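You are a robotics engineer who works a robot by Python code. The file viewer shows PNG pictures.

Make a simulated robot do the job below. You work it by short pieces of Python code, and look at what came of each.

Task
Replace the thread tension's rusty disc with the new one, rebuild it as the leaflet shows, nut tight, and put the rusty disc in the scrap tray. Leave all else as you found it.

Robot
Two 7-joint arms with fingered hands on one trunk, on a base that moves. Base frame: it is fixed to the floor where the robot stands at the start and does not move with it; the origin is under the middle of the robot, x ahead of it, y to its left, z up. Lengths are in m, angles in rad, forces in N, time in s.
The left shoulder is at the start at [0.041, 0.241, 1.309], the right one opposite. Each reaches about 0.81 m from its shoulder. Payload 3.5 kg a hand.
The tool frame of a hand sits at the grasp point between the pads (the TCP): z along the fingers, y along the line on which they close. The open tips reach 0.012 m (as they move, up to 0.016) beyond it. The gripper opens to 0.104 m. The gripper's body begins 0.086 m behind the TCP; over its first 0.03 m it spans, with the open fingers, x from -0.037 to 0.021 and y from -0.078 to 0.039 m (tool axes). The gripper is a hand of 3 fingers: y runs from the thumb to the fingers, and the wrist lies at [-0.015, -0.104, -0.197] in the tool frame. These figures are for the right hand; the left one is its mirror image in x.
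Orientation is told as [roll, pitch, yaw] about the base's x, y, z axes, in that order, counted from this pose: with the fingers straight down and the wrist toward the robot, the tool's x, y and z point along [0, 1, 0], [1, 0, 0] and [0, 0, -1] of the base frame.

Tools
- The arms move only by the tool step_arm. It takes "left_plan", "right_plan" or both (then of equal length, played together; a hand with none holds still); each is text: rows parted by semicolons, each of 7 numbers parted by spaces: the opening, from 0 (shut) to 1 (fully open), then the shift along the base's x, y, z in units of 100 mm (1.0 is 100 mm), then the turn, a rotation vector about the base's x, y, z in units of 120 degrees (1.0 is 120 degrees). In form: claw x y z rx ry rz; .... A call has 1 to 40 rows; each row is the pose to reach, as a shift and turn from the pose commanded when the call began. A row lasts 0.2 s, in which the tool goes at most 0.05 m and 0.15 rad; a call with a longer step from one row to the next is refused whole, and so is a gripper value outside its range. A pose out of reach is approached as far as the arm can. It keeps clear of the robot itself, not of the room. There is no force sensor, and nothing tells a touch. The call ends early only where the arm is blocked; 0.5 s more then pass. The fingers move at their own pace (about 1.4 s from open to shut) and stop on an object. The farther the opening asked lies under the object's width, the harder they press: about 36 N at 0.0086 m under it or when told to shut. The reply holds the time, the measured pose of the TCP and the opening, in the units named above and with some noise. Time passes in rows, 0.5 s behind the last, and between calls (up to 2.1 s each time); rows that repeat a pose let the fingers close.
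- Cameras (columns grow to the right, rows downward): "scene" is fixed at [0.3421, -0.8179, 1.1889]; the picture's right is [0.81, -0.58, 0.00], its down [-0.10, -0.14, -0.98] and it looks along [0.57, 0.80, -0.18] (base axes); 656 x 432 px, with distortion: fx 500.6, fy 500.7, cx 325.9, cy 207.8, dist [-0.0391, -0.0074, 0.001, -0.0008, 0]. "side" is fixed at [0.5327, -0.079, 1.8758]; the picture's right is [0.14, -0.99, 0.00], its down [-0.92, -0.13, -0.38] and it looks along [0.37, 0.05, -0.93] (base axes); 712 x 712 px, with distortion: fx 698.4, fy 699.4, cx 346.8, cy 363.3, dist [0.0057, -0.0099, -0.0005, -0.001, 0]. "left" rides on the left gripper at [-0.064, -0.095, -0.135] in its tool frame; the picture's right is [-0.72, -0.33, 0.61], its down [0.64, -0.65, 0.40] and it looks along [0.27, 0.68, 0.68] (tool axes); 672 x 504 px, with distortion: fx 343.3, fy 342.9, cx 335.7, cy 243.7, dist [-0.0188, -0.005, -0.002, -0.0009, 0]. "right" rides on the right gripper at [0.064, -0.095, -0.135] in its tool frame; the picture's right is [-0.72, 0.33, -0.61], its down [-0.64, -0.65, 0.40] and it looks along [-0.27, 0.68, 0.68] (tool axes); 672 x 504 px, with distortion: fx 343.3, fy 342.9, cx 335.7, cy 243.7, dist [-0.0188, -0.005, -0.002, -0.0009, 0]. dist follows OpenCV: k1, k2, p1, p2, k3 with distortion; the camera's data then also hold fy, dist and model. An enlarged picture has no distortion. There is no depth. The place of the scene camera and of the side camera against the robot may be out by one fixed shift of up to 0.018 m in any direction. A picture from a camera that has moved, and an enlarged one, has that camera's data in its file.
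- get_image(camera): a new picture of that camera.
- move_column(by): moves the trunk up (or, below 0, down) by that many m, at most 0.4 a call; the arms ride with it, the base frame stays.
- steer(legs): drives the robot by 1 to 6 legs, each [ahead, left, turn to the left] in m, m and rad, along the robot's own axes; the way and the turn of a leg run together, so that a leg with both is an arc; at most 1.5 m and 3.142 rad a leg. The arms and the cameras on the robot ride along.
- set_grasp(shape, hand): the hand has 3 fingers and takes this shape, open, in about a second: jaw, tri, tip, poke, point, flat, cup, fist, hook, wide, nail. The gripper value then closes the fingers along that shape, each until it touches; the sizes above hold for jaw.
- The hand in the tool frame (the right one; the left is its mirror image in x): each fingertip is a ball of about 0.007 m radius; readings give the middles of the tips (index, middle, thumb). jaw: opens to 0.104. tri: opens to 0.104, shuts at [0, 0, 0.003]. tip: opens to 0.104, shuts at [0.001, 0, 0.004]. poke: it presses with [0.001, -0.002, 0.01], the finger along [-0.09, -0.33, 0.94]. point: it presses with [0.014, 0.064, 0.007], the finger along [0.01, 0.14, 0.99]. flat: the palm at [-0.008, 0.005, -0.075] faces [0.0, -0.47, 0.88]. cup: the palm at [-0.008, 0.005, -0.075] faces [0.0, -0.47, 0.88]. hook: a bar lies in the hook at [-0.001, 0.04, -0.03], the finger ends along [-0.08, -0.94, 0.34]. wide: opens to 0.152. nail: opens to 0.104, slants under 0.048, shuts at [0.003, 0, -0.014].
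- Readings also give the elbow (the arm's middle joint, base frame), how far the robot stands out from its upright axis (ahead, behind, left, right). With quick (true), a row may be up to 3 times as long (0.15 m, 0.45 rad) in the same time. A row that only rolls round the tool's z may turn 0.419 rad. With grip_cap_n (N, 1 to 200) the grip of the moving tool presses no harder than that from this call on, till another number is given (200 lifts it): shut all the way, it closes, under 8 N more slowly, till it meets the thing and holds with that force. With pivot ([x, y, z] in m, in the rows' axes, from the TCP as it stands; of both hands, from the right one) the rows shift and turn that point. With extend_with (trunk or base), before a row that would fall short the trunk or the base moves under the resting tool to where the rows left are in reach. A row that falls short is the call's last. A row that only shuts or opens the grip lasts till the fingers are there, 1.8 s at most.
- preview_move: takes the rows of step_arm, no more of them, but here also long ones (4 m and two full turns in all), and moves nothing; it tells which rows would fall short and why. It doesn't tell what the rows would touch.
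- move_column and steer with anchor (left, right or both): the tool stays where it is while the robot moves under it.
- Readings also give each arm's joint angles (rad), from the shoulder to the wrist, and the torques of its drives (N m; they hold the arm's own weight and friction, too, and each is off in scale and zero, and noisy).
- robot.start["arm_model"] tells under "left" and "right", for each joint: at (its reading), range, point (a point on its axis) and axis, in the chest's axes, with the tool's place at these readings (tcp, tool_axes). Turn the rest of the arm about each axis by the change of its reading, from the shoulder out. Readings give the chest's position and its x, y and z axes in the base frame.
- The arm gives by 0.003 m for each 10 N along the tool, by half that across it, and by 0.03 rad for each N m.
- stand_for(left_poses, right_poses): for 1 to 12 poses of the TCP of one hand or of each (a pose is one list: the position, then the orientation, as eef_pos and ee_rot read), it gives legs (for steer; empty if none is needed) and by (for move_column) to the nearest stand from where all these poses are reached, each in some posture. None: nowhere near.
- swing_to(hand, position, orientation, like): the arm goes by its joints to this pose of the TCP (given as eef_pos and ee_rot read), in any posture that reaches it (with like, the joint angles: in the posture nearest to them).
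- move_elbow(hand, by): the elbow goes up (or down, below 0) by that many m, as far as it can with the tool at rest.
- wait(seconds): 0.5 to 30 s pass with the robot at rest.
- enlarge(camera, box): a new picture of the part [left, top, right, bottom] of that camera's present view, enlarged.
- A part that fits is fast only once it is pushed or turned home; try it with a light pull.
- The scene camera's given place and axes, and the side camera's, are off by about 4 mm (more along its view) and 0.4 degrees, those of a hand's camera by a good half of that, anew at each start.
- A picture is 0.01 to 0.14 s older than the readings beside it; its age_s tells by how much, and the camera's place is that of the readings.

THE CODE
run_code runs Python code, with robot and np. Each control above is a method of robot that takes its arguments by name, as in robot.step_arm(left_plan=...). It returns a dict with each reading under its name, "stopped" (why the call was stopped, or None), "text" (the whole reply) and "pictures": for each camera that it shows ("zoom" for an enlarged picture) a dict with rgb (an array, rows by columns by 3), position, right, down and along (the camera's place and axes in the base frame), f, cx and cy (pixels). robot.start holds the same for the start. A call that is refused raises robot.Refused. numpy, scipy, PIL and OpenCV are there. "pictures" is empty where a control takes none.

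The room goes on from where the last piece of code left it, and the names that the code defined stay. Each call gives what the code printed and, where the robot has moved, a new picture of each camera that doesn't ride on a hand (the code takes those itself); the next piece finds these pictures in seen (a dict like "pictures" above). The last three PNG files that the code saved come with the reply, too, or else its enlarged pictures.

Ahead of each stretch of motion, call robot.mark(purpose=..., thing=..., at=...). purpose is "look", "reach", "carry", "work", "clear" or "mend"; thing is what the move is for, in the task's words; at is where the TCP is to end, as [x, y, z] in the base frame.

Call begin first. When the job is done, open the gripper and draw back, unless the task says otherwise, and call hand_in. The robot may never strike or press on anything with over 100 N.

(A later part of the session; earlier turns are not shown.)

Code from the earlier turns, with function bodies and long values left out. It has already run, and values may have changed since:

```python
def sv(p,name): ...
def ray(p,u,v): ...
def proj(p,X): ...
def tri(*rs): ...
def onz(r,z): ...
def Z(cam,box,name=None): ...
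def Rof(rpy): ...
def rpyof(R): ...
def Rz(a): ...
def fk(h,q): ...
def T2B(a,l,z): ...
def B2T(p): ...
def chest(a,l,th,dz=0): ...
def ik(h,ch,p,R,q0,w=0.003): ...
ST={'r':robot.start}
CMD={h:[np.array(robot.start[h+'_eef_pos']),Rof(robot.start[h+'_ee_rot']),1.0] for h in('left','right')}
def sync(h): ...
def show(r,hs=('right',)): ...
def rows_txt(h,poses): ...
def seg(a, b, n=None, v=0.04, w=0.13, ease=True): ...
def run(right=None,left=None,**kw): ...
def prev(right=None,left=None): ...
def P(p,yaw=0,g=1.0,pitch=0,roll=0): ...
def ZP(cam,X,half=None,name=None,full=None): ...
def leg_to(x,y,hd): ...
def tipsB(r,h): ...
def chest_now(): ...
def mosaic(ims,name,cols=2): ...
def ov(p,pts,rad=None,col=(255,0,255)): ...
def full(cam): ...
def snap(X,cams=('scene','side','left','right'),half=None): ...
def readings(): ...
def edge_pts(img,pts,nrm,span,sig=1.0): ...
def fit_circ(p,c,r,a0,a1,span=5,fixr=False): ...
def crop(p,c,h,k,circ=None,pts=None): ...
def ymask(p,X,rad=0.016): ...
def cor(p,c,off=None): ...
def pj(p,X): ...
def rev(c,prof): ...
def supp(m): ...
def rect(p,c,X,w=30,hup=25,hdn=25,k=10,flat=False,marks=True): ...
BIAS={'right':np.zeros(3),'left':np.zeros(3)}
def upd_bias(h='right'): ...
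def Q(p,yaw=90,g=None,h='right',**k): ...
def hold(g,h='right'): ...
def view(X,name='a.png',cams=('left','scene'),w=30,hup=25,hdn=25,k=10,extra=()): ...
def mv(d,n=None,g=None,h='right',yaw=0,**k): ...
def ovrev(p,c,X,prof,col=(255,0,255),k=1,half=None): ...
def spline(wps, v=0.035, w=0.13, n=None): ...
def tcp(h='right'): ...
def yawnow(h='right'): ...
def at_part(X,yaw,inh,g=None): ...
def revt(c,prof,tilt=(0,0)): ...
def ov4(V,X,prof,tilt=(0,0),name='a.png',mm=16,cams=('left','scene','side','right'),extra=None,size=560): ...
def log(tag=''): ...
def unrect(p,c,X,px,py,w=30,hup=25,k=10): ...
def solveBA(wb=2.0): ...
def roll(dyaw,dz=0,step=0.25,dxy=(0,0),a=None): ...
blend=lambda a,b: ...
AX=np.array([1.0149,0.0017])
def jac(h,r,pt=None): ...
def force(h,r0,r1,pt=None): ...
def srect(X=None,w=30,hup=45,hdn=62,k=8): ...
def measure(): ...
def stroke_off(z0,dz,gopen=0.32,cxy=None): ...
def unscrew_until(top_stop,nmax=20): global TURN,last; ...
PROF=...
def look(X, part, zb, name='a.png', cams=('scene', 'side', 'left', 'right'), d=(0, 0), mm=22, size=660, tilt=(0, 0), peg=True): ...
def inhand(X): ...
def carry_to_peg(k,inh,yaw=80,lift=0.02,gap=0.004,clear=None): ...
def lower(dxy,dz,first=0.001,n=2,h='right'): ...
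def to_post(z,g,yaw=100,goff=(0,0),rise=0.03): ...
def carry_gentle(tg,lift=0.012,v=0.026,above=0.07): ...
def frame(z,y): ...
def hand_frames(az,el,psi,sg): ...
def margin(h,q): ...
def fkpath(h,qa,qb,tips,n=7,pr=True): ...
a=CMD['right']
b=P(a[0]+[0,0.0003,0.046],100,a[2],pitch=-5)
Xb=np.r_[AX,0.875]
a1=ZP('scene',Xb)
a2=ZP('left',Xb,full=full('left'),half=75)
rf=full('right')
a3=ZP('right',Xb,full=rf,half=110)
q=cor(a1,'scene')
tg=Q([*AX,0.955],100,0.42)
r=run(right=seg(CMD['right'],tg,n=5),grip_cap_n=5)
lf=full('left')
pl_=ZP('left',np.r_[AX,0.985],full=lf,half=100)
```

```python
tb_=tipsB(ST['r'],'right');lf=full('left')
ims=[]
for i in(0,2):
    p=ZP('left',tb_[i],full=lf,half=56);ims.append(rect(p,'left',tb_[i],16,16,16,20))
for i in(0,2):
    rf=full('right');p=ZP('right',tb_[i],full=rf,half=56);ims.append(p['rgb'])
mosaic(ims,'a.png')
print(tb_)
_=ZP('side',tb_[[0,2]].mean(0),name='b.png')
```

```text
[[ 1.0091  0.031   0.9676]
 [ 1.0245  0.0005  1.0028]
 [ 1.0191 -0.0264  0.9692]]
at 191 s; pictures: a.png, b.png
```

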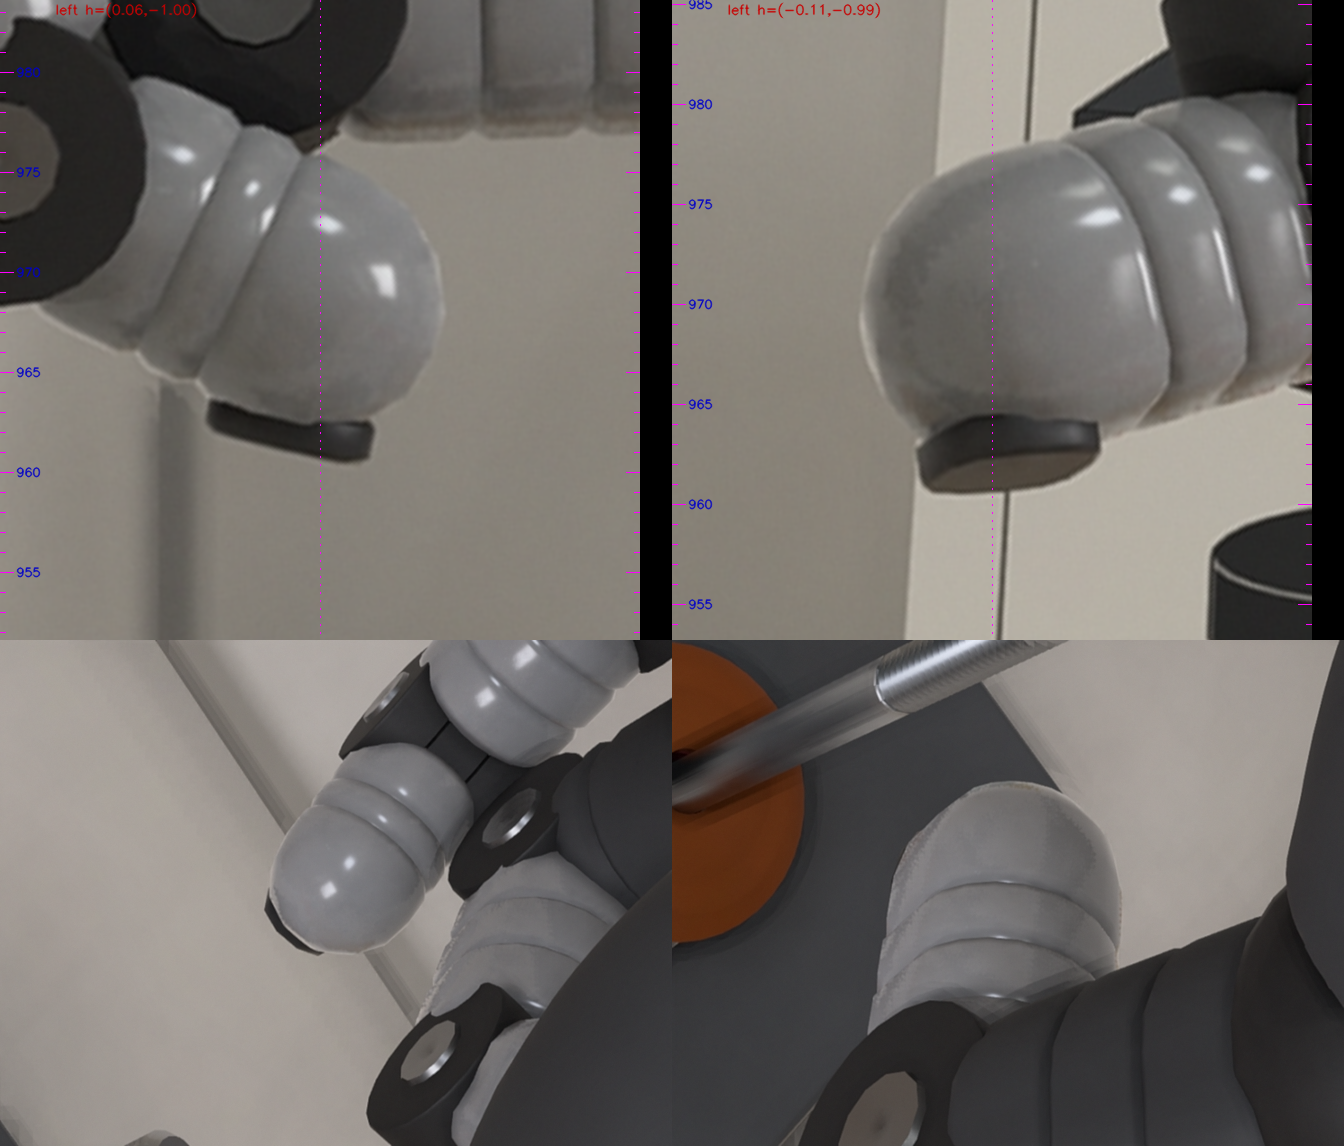

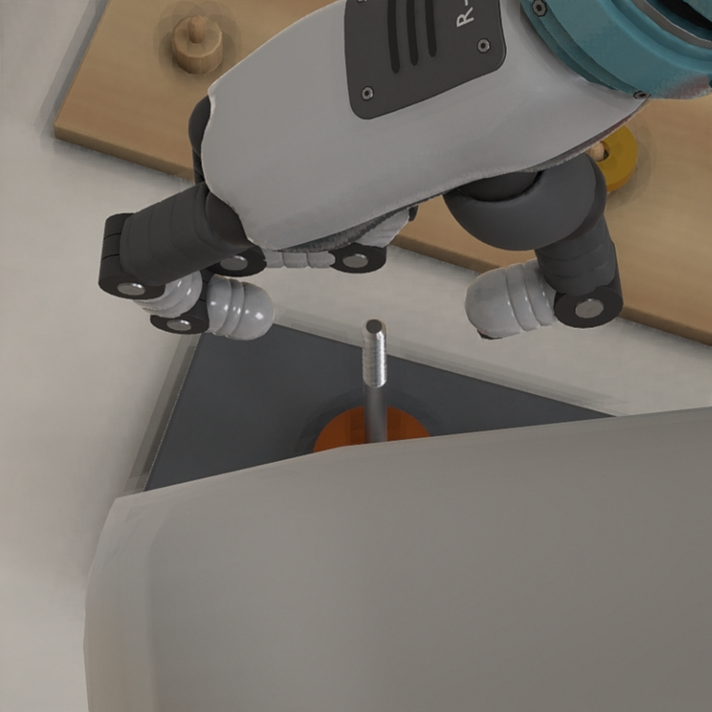

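```python
r=robot.set_grasp(shape='tri',hand='right');ST['r']=r;CMD['right'][2]=1.0;log('tri')
X=np.r_[AX,0.8935]-Rz(np.radians(100))@[0.0012,0,0]
BIAS['right']=np.array([0.0010,0.0008,0.0008])
path=seg(CMD['right'],Q(X+[0,0,0.012],100,0.45,pitch=-1.5),n=5)
path+=seg(path[-1],Q(X,100,0.39,pitch=-1.5),n=2)
r=run(right=path,grip_cap_n=15);log('pre');print('err',(tcp()-X)*1000)
def balls(V,h='right',init=None,name='b.png',arcs=None,cams=('left','scene')):
    # circle fits round the three tips in the upright views: returns image-based centres
    pass
V=look(AX,'dome',0.889,mm=38,cams=('scene','left','right'),size=760)
```

```text
tri t=191.4 pos [1.0152, 0.0023, 0.9541] yaw 99.9 meas-cmd [-0.7 -0.2 -1.4] rot [ 3.  2. -2.] w 91.6 tips [[6.7, 58.4, 3.3], [-9.1, 48.8, 5.8], [0.6, -58.3, 2.1]] tq [14.23, 0.49, 5.51, 0.77, 0.28, 0.69, 0.02]
pre t=193.4 pos [1.0145, 0.0009, 0.8933] yaw 100.0 meas-cmd [-1.6 -0.4 -1. ] rot [ 0.  4. -0.] w 39.9 tips [[7.5, 25.8, 2.3], [-8.6, 26.7, 2.8], [-0.2, -24.8, 2.6]] tq [14.35, 0.3, 4.9, 1.32, 0.24, 0.64, 0.05]
err [-0.6084  0.3818 -0.2   ]
at 193 s; pictures: scene, side, a.png
```

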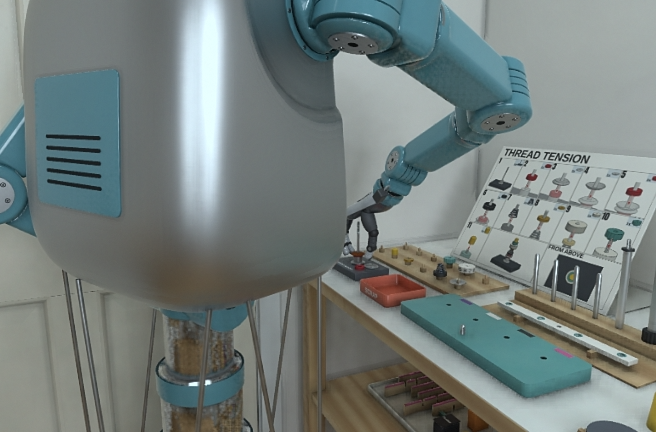

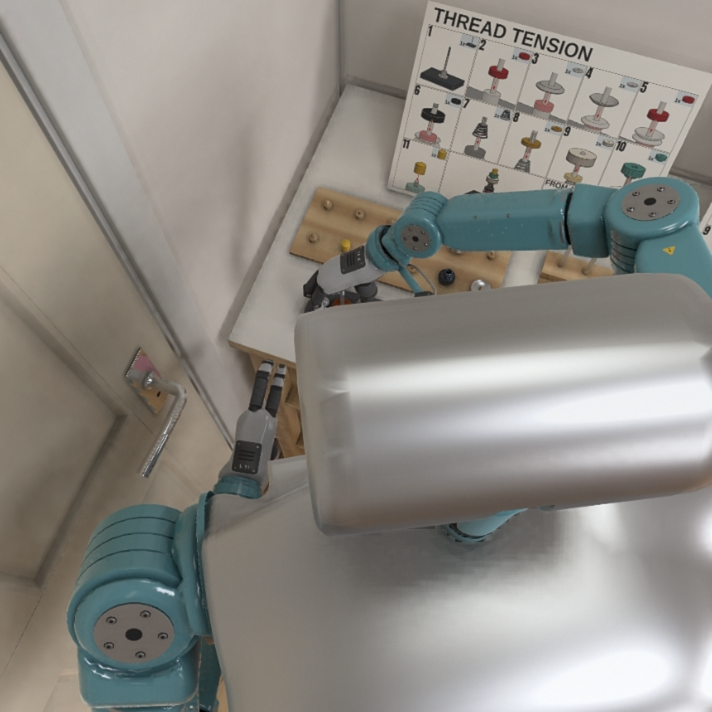

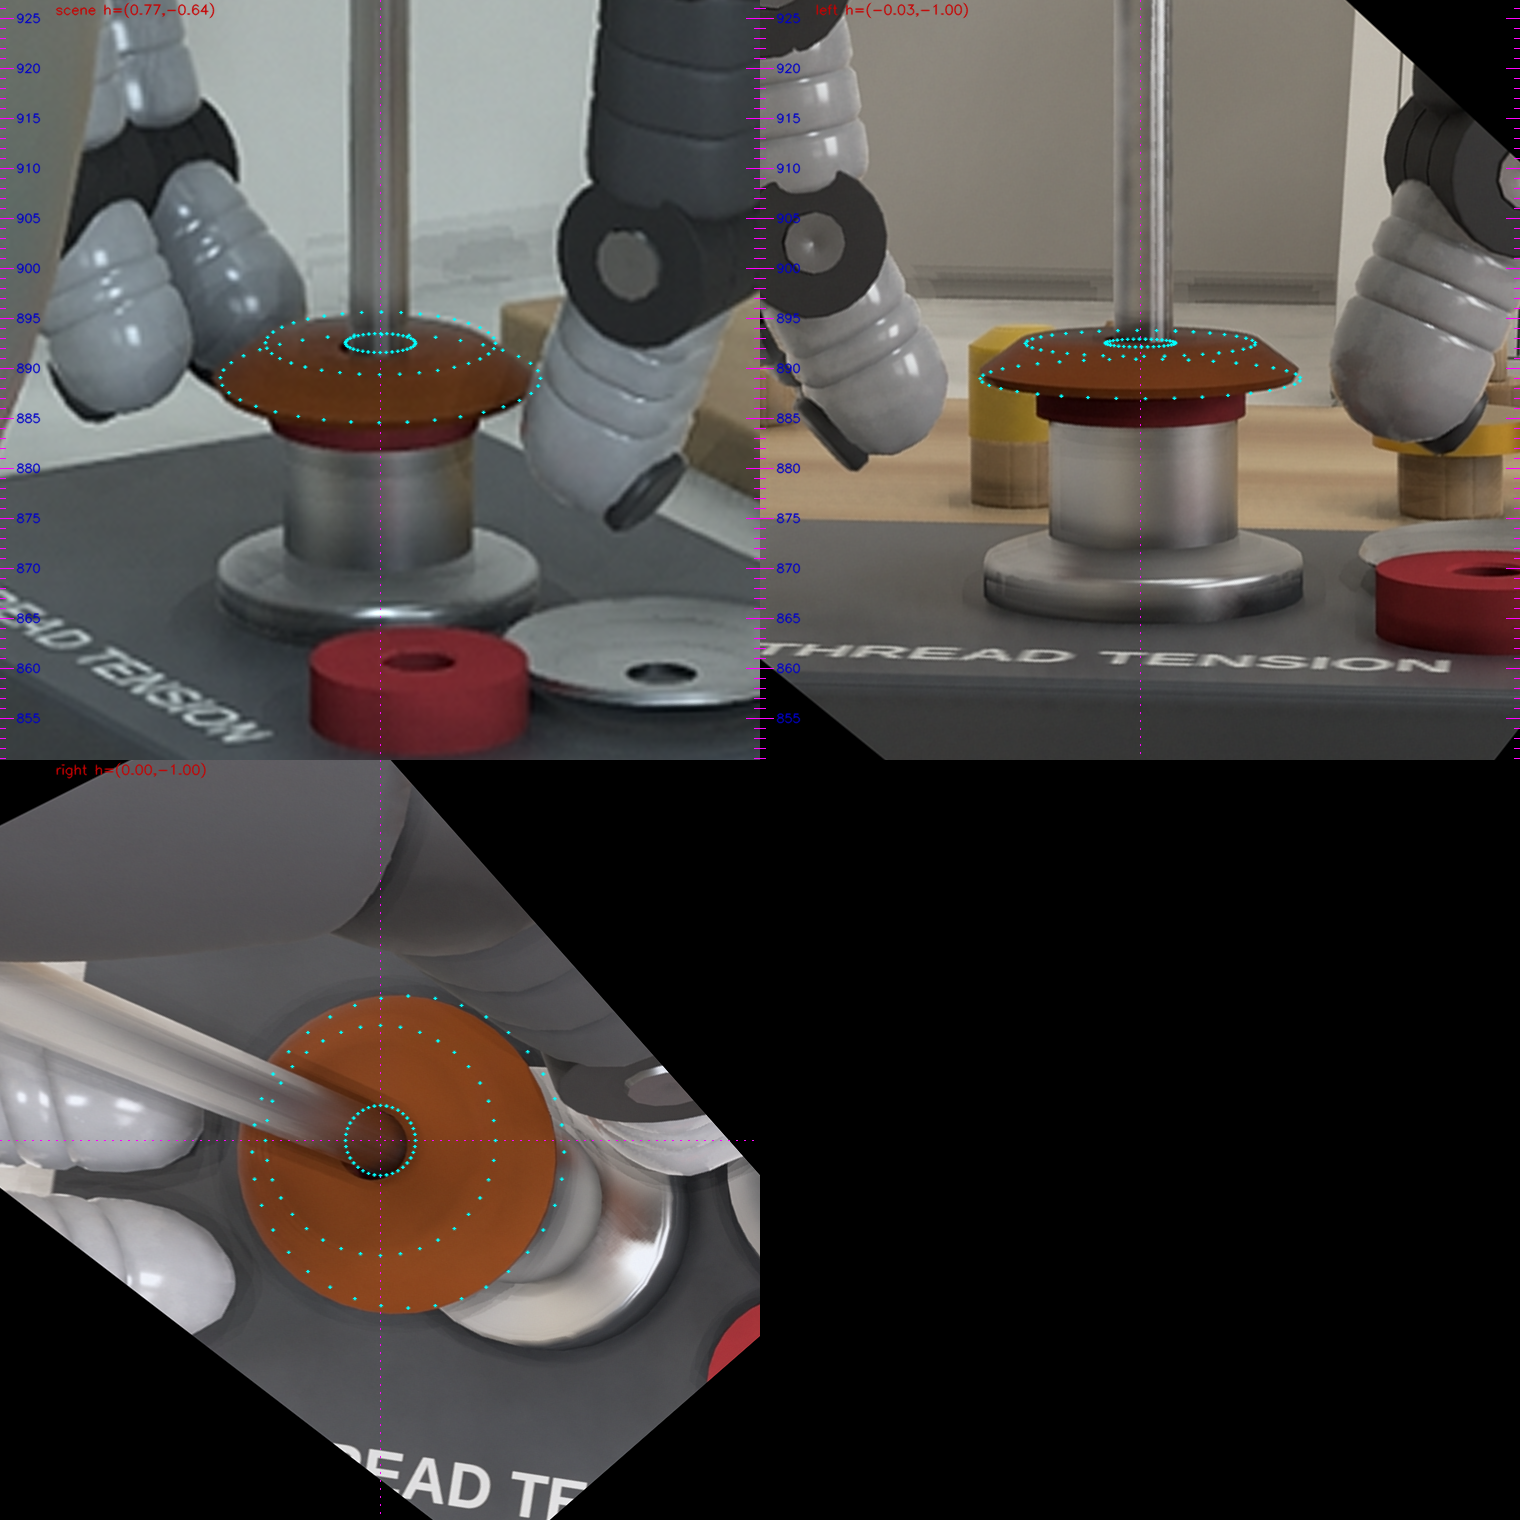

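```python
r=run(right=mv([0.0003,-0.0015,-0.0003],n=1,g=0.345));log('pre2')
V=look(AX,'dome',0.889,mm=34,cams=('scene','left'),size=760)
```

```text
pre2 t=193.9 pos [1.0159, -0.0004, 0.8932] yaw 100.0 meas-cmd [-0.5 -0.2 -0.8] rot [ 0.  2. -0.] w 36.6 tips [[9.2, 25.0, 4.5], [-9.3, 25.3, 4.9], [-0.1, -26.3, 2.7]] tq [14.28, 0.71, 4.95, 1.31, 0.28, 0.67, 0.05]
at 194 s; pictures: scene, side, a.png
```

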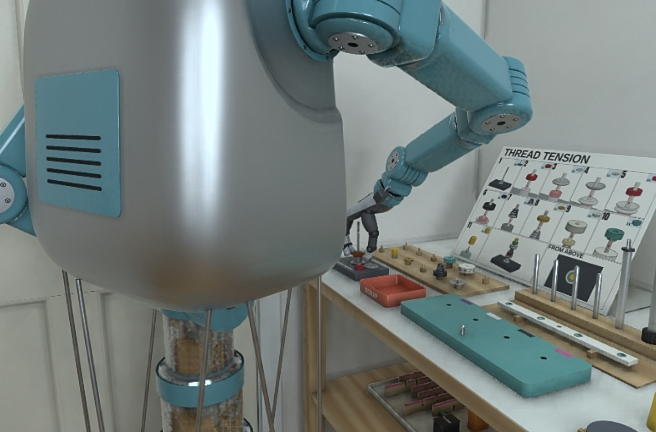

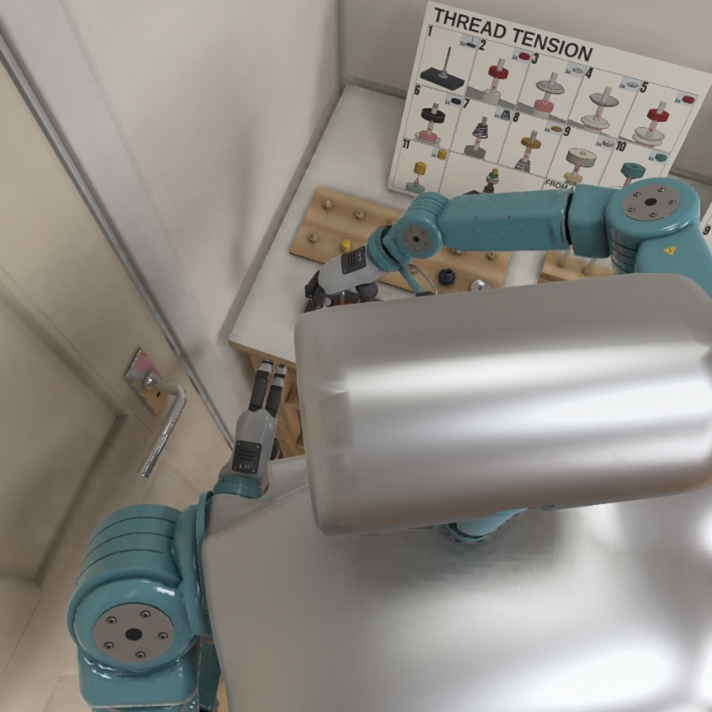

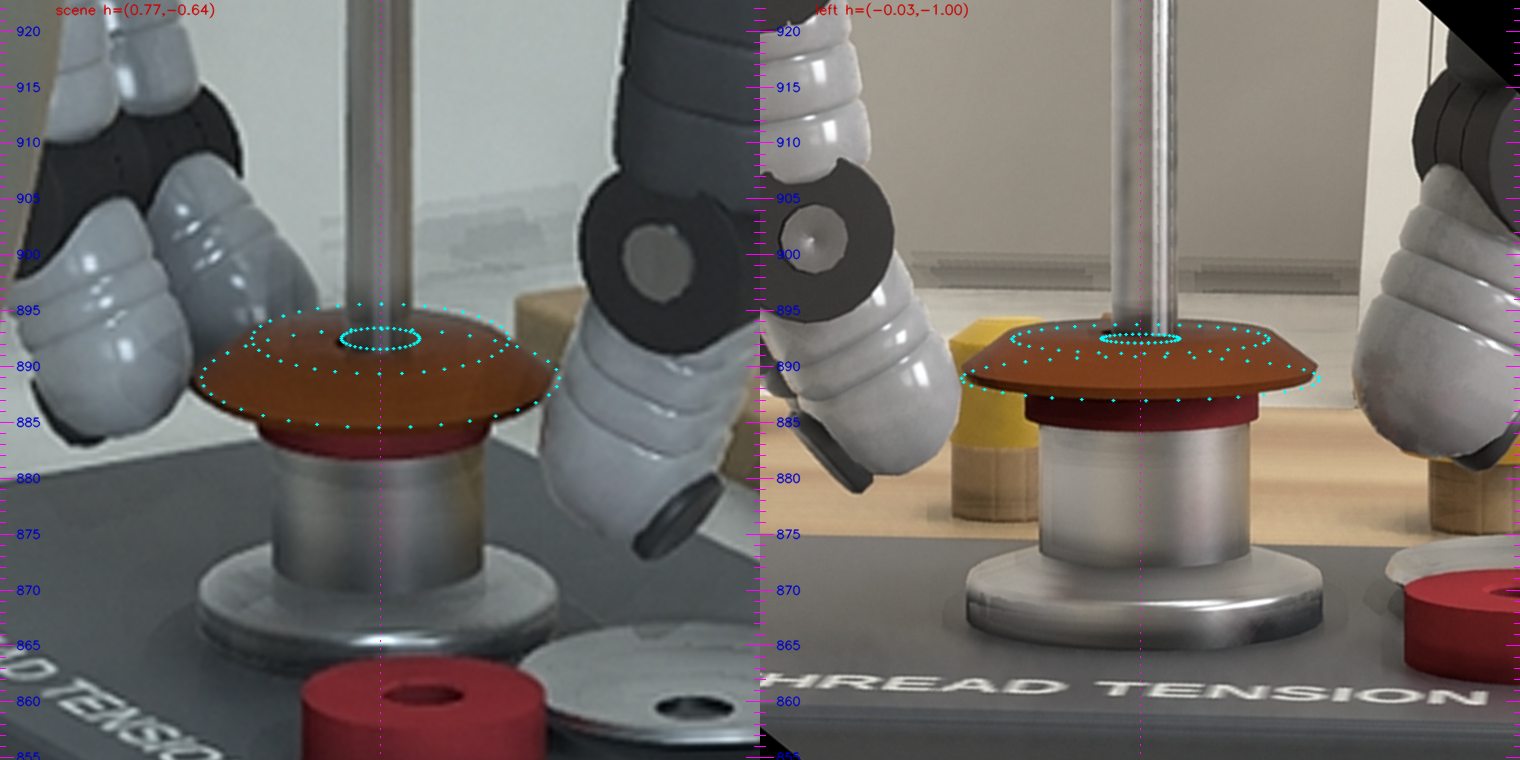

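```python
r=run(right=hold(0.0),grip_cap_n=15);log('grip');z0=tcp()[2]
V=look(AX,'dome',0.889,mm=34,cams=('scene','left'),size=660,name='a.png')
if r['right_width']>0.02:
    robot.mark(purpose='carry',thing='rusty disc, to the scrap tray',at=[0.985,-0.16,0.875])
    r=run(right=mv([0,0,0.012],n=2));log('up')
    V=look(AX,'dome',0.889+tcp()[2]-z0,mm=34,cams=('scene','left'),size=660,name='b.png')
```

```text
grip t=195.7 pos [1.0146, -0.0003, 0.8913] yaw 99.9 meas-cmd [-1.8 -0.1 -2.7] rot [-1.  1. -1.] w 20.8 tips [[8.7, 15.7, 3.2], [-9.1, 14.6, 3.8], [-0.8, -13.8, 0.6]] tq [15.03, 0.45, 5.75, 0.89, 0.36, 0.62, 0.02]
up t=196.6 pos [1.0169, -0.0015, 0.901] yaw 99.9 meas-cmd [ 0.5 -1.3 -5. ] rot [ 3.  4. -2.] w 18.6 tips [[8.7, 15.7, 3.2], [-9.0, 12.6, 2.5], [0.6, -16.1, 2.2]] tq [18.08, -0.14, 8.83, 2.01, 0.81, 1.34, 0.05]
at 197 s; pictures: scene, side, a.png, b.png
```

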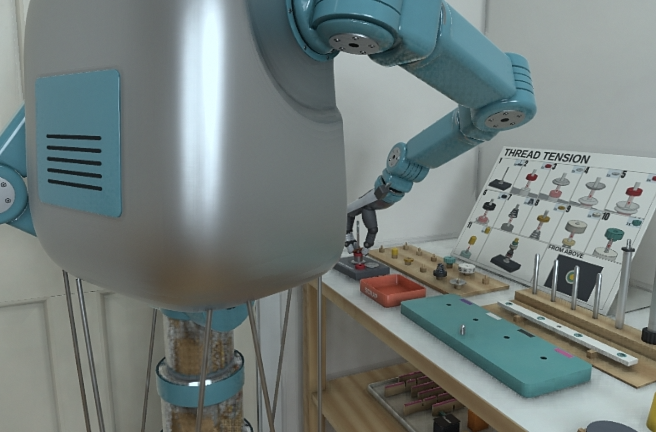

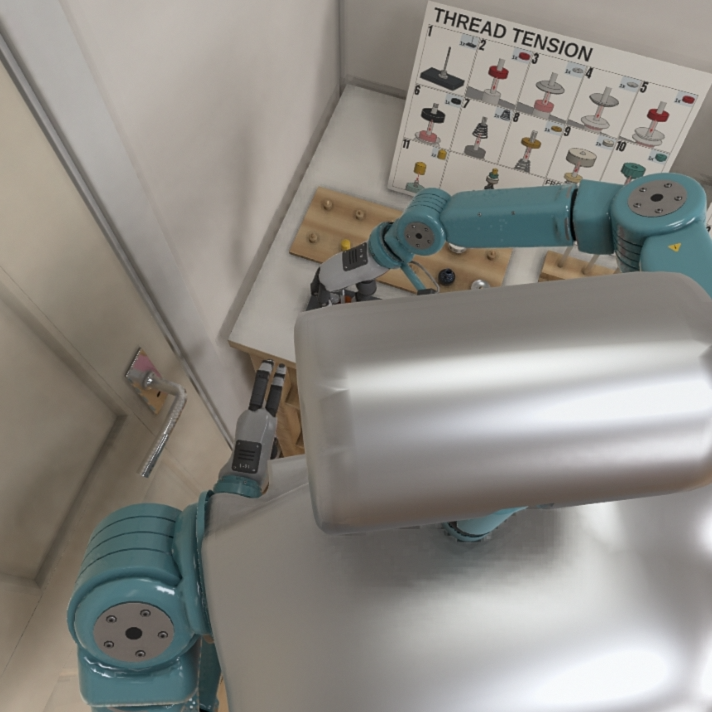

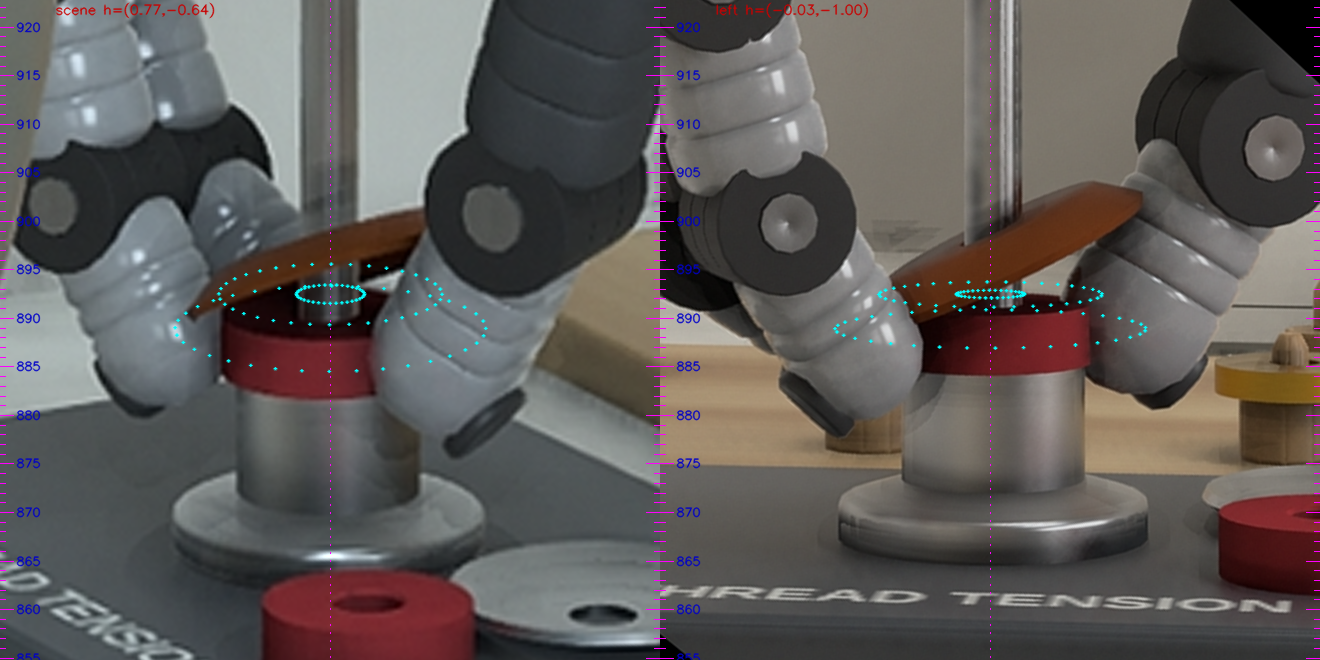

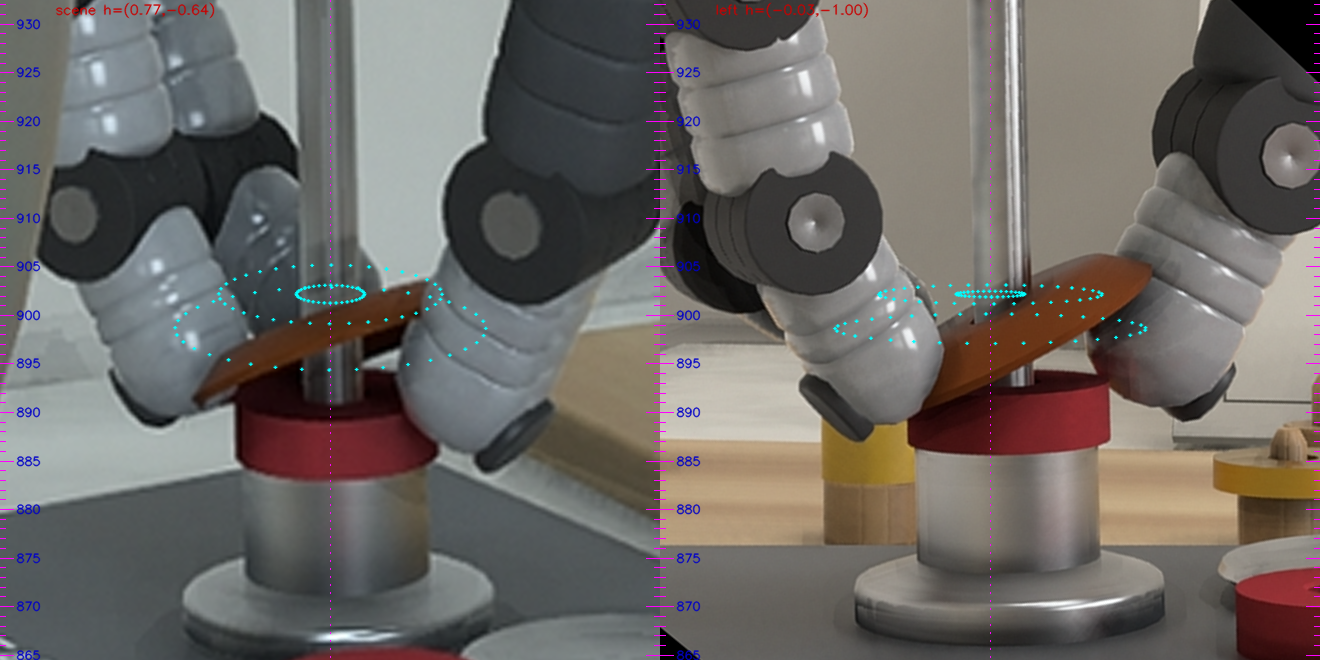

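```python
robot.mark(purpose='mend',thing='rusty disc (cocked on the post)',at=list(tcp()-[0,0,0.007]))
a=mv([0,0,-0.008],n=2)
r=run(right=a+[[a[-1][0],a[-1][1],0.39]]);log('open')
V=look(AX,'dome',0.889,mm=34,cams=('scene','left','right'),size=660,name='a.png')
```

```text
open t=198.3 pos [1.0167, -0.001, 0.8972] yaw 100.0 meas-cmd [ 0.3 -0.8 -0.8] rot [-2.  2. -0.] w 40.8 tips [[9.3, 27.7, 4.1], [-9.6, 27.2, 4.4], [-0.1, -28.7, 3.1]] tq [14.09, 0.05, 5.0, 1.18, 0.32, 0.63, 0.02]
at 198 s; pictures: scene, side, a.png
```

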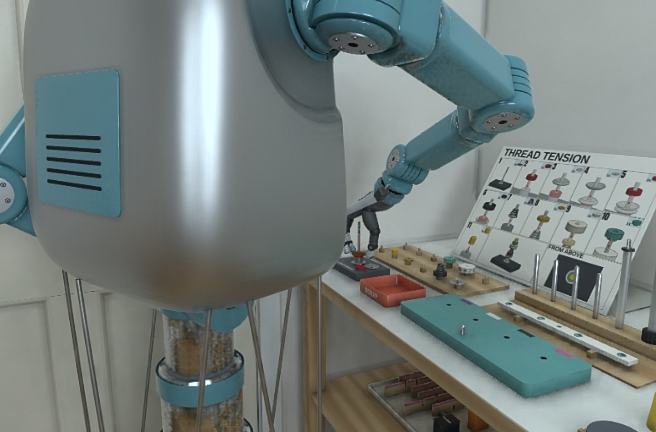

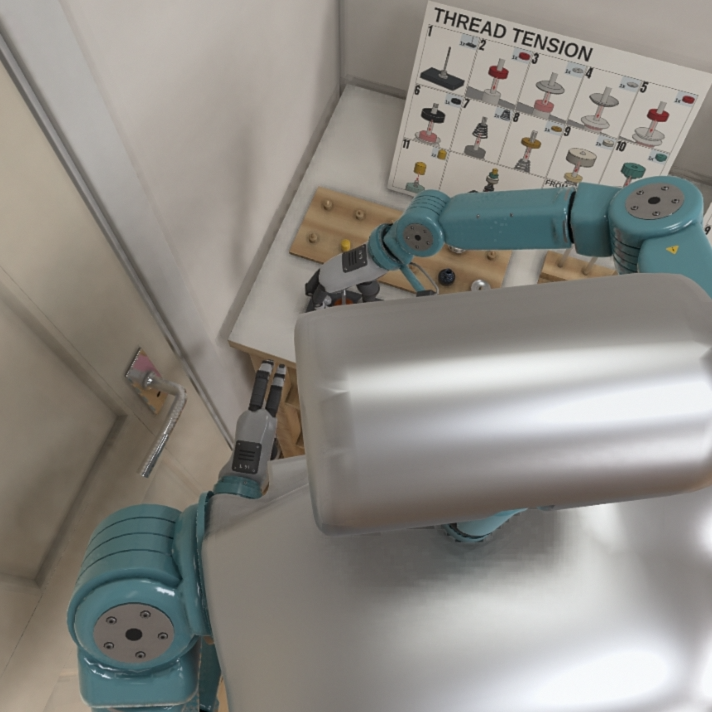

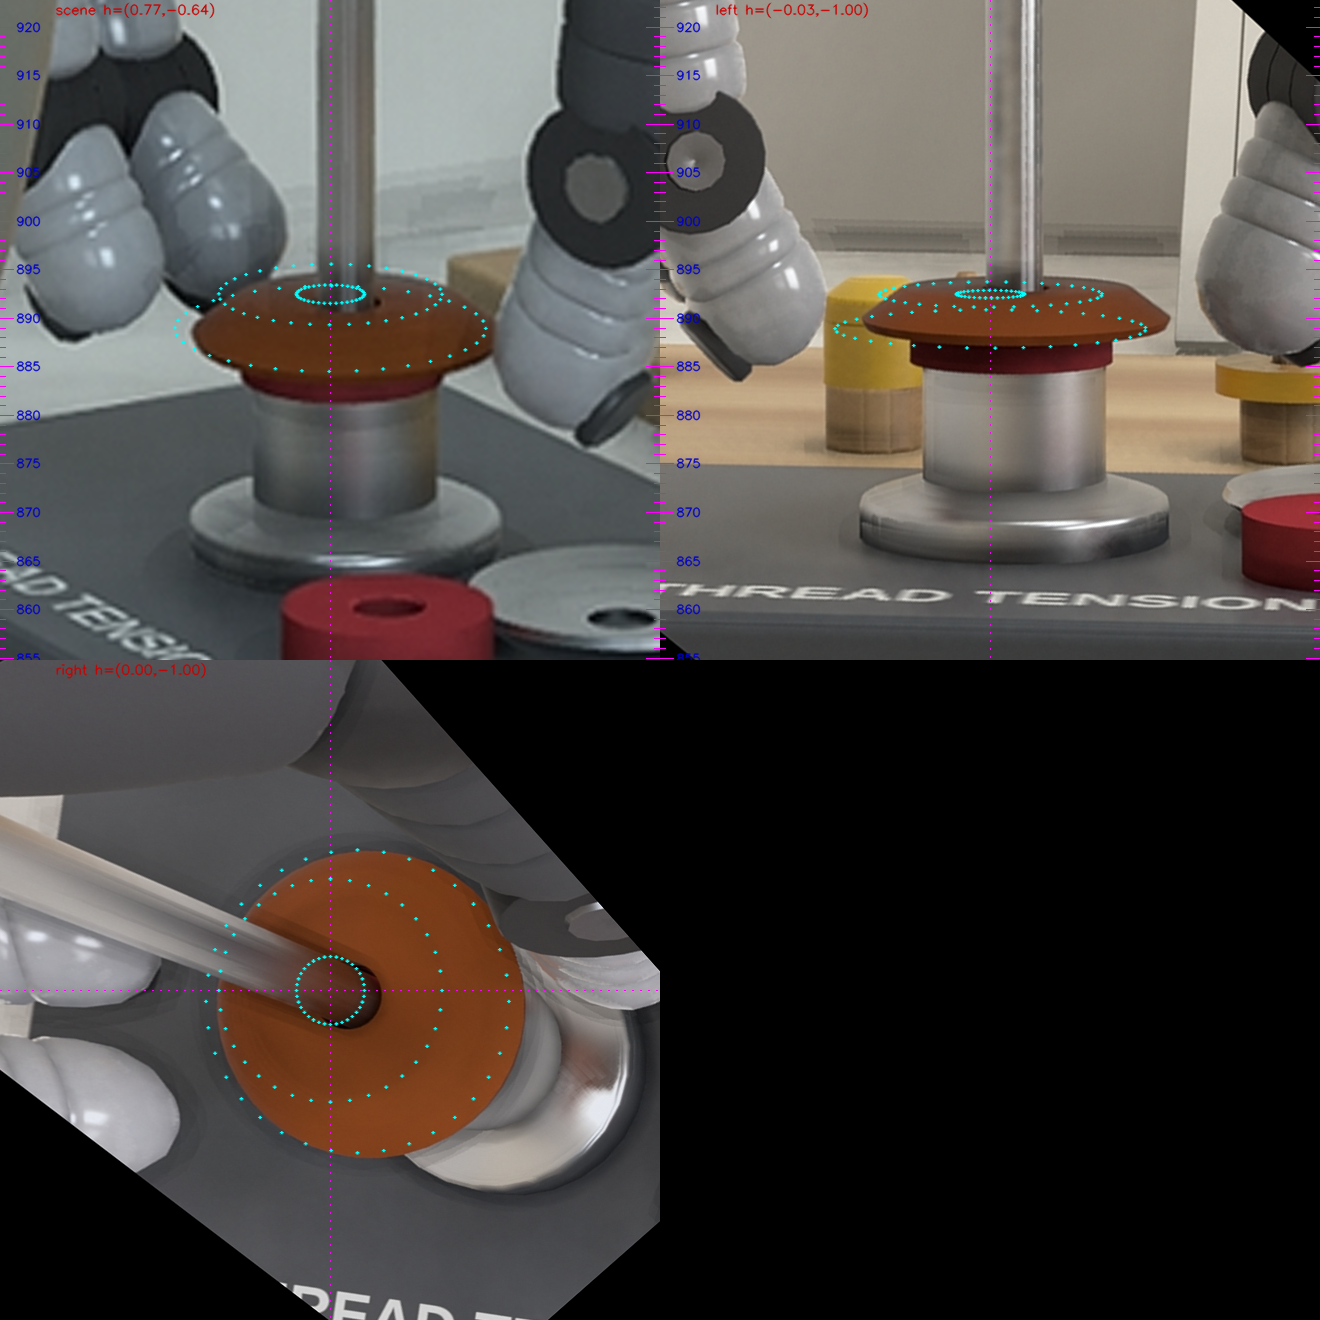

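```python
AX=np.array([1.0153,-0.0005])
r=run(right=mv([-0.0004,-0.0015,-0.0057],n=2,g=0.345));log('pre')
V=look(AX,'dome',0.889,mm=34,cams=('scene','left','right'),size=760)
```

```text
pre t=199.2 pos [1.0143, -0.0035, 0.891] yaw 100.0 meas-cmd [-1.7 -1.8 -1.3] rot [ 0.  2. -0.] w 35.3 tips [[8.0, 24.5, 4.3], [-9.6, 24.7, 4.1], [-0.2, -24.4, 2.9]] tq [13.94, 0.7, 5.03, 1.16, 0.3, 0.59, 0.04]
at 199 s; pictures: scene, side, a.png
```

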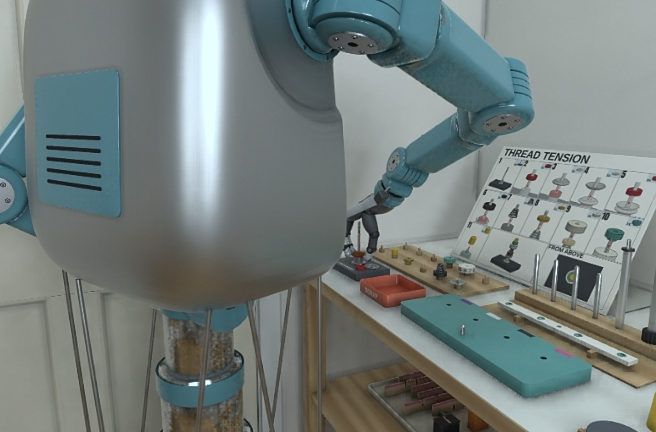

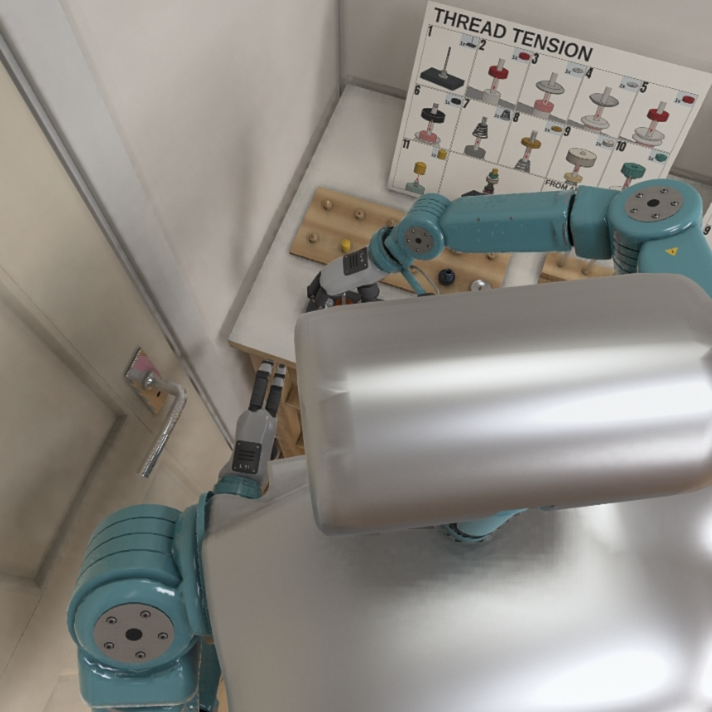

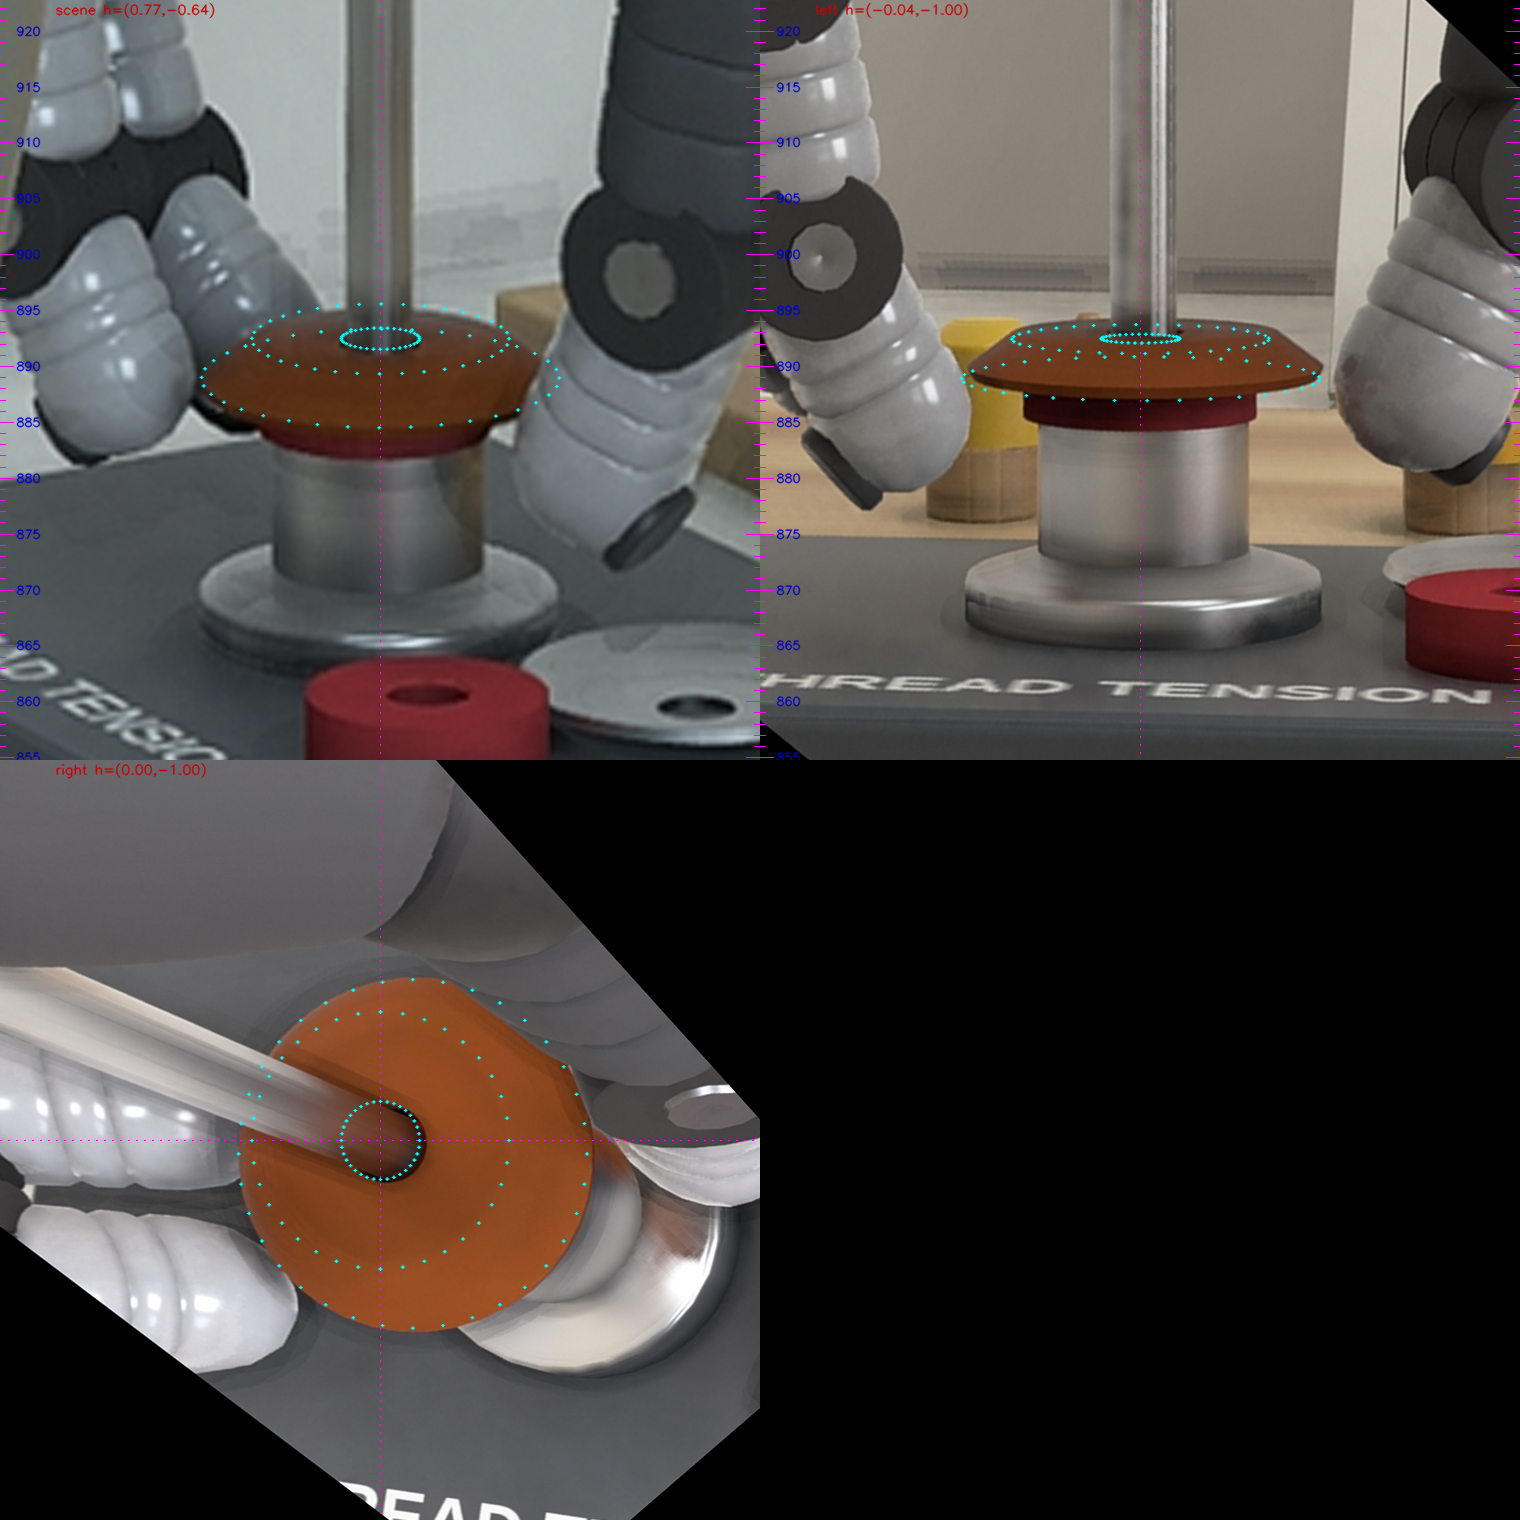

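```python
import inspect
sn=look(AX,'dome',0.889,name='a.png',mm=28)
for c in ['scene','side','left','right']:
    p=full(c) if c in('left','right') else robot.get_image(camera=c)['pictures'][c]
    sn['F'+c]=p
mosaic([sn['Fscene']['rgb'],sn['Fside']['rgb'],sn['Fleft']['rgb'],sn['Fright']['rgb']],'b.png',2)
print(PROF)
```

```text
{'nut': [(0.007, 0), (0.007, 0.004), (0.0128, 0.004), (0.0128, 0.0133), (0.0035, 0.0133)], 'dial': [(0.017, 0), (0.017, 0.011), (0.0035, 0.011)], 'brass': [(0.0108, 0), (0.0108, 0.004), (0.0035, 0.004)], 'spring': [(0.0102, 0.0006), (0.0062, 0.0152)], 'black': [(0.014, 0), (0.014, 0.0076), (0.0035, 0.0076)], 'disc': [(0.0105, 0), (0.016, 0.0035), (0.0105, 0.0072), (0.0035, 0.0072)], 'cap': [(0.004, 0.0146), (0.0075, 0.0123), (0.0075, 0.0), (0.0075, 0.009)], 'dome': [(0.016, 0.0), (0.0115, 0.0035), (0.0035, 0.0035)]}
at 199 s; pictures: a.png, b.png
```

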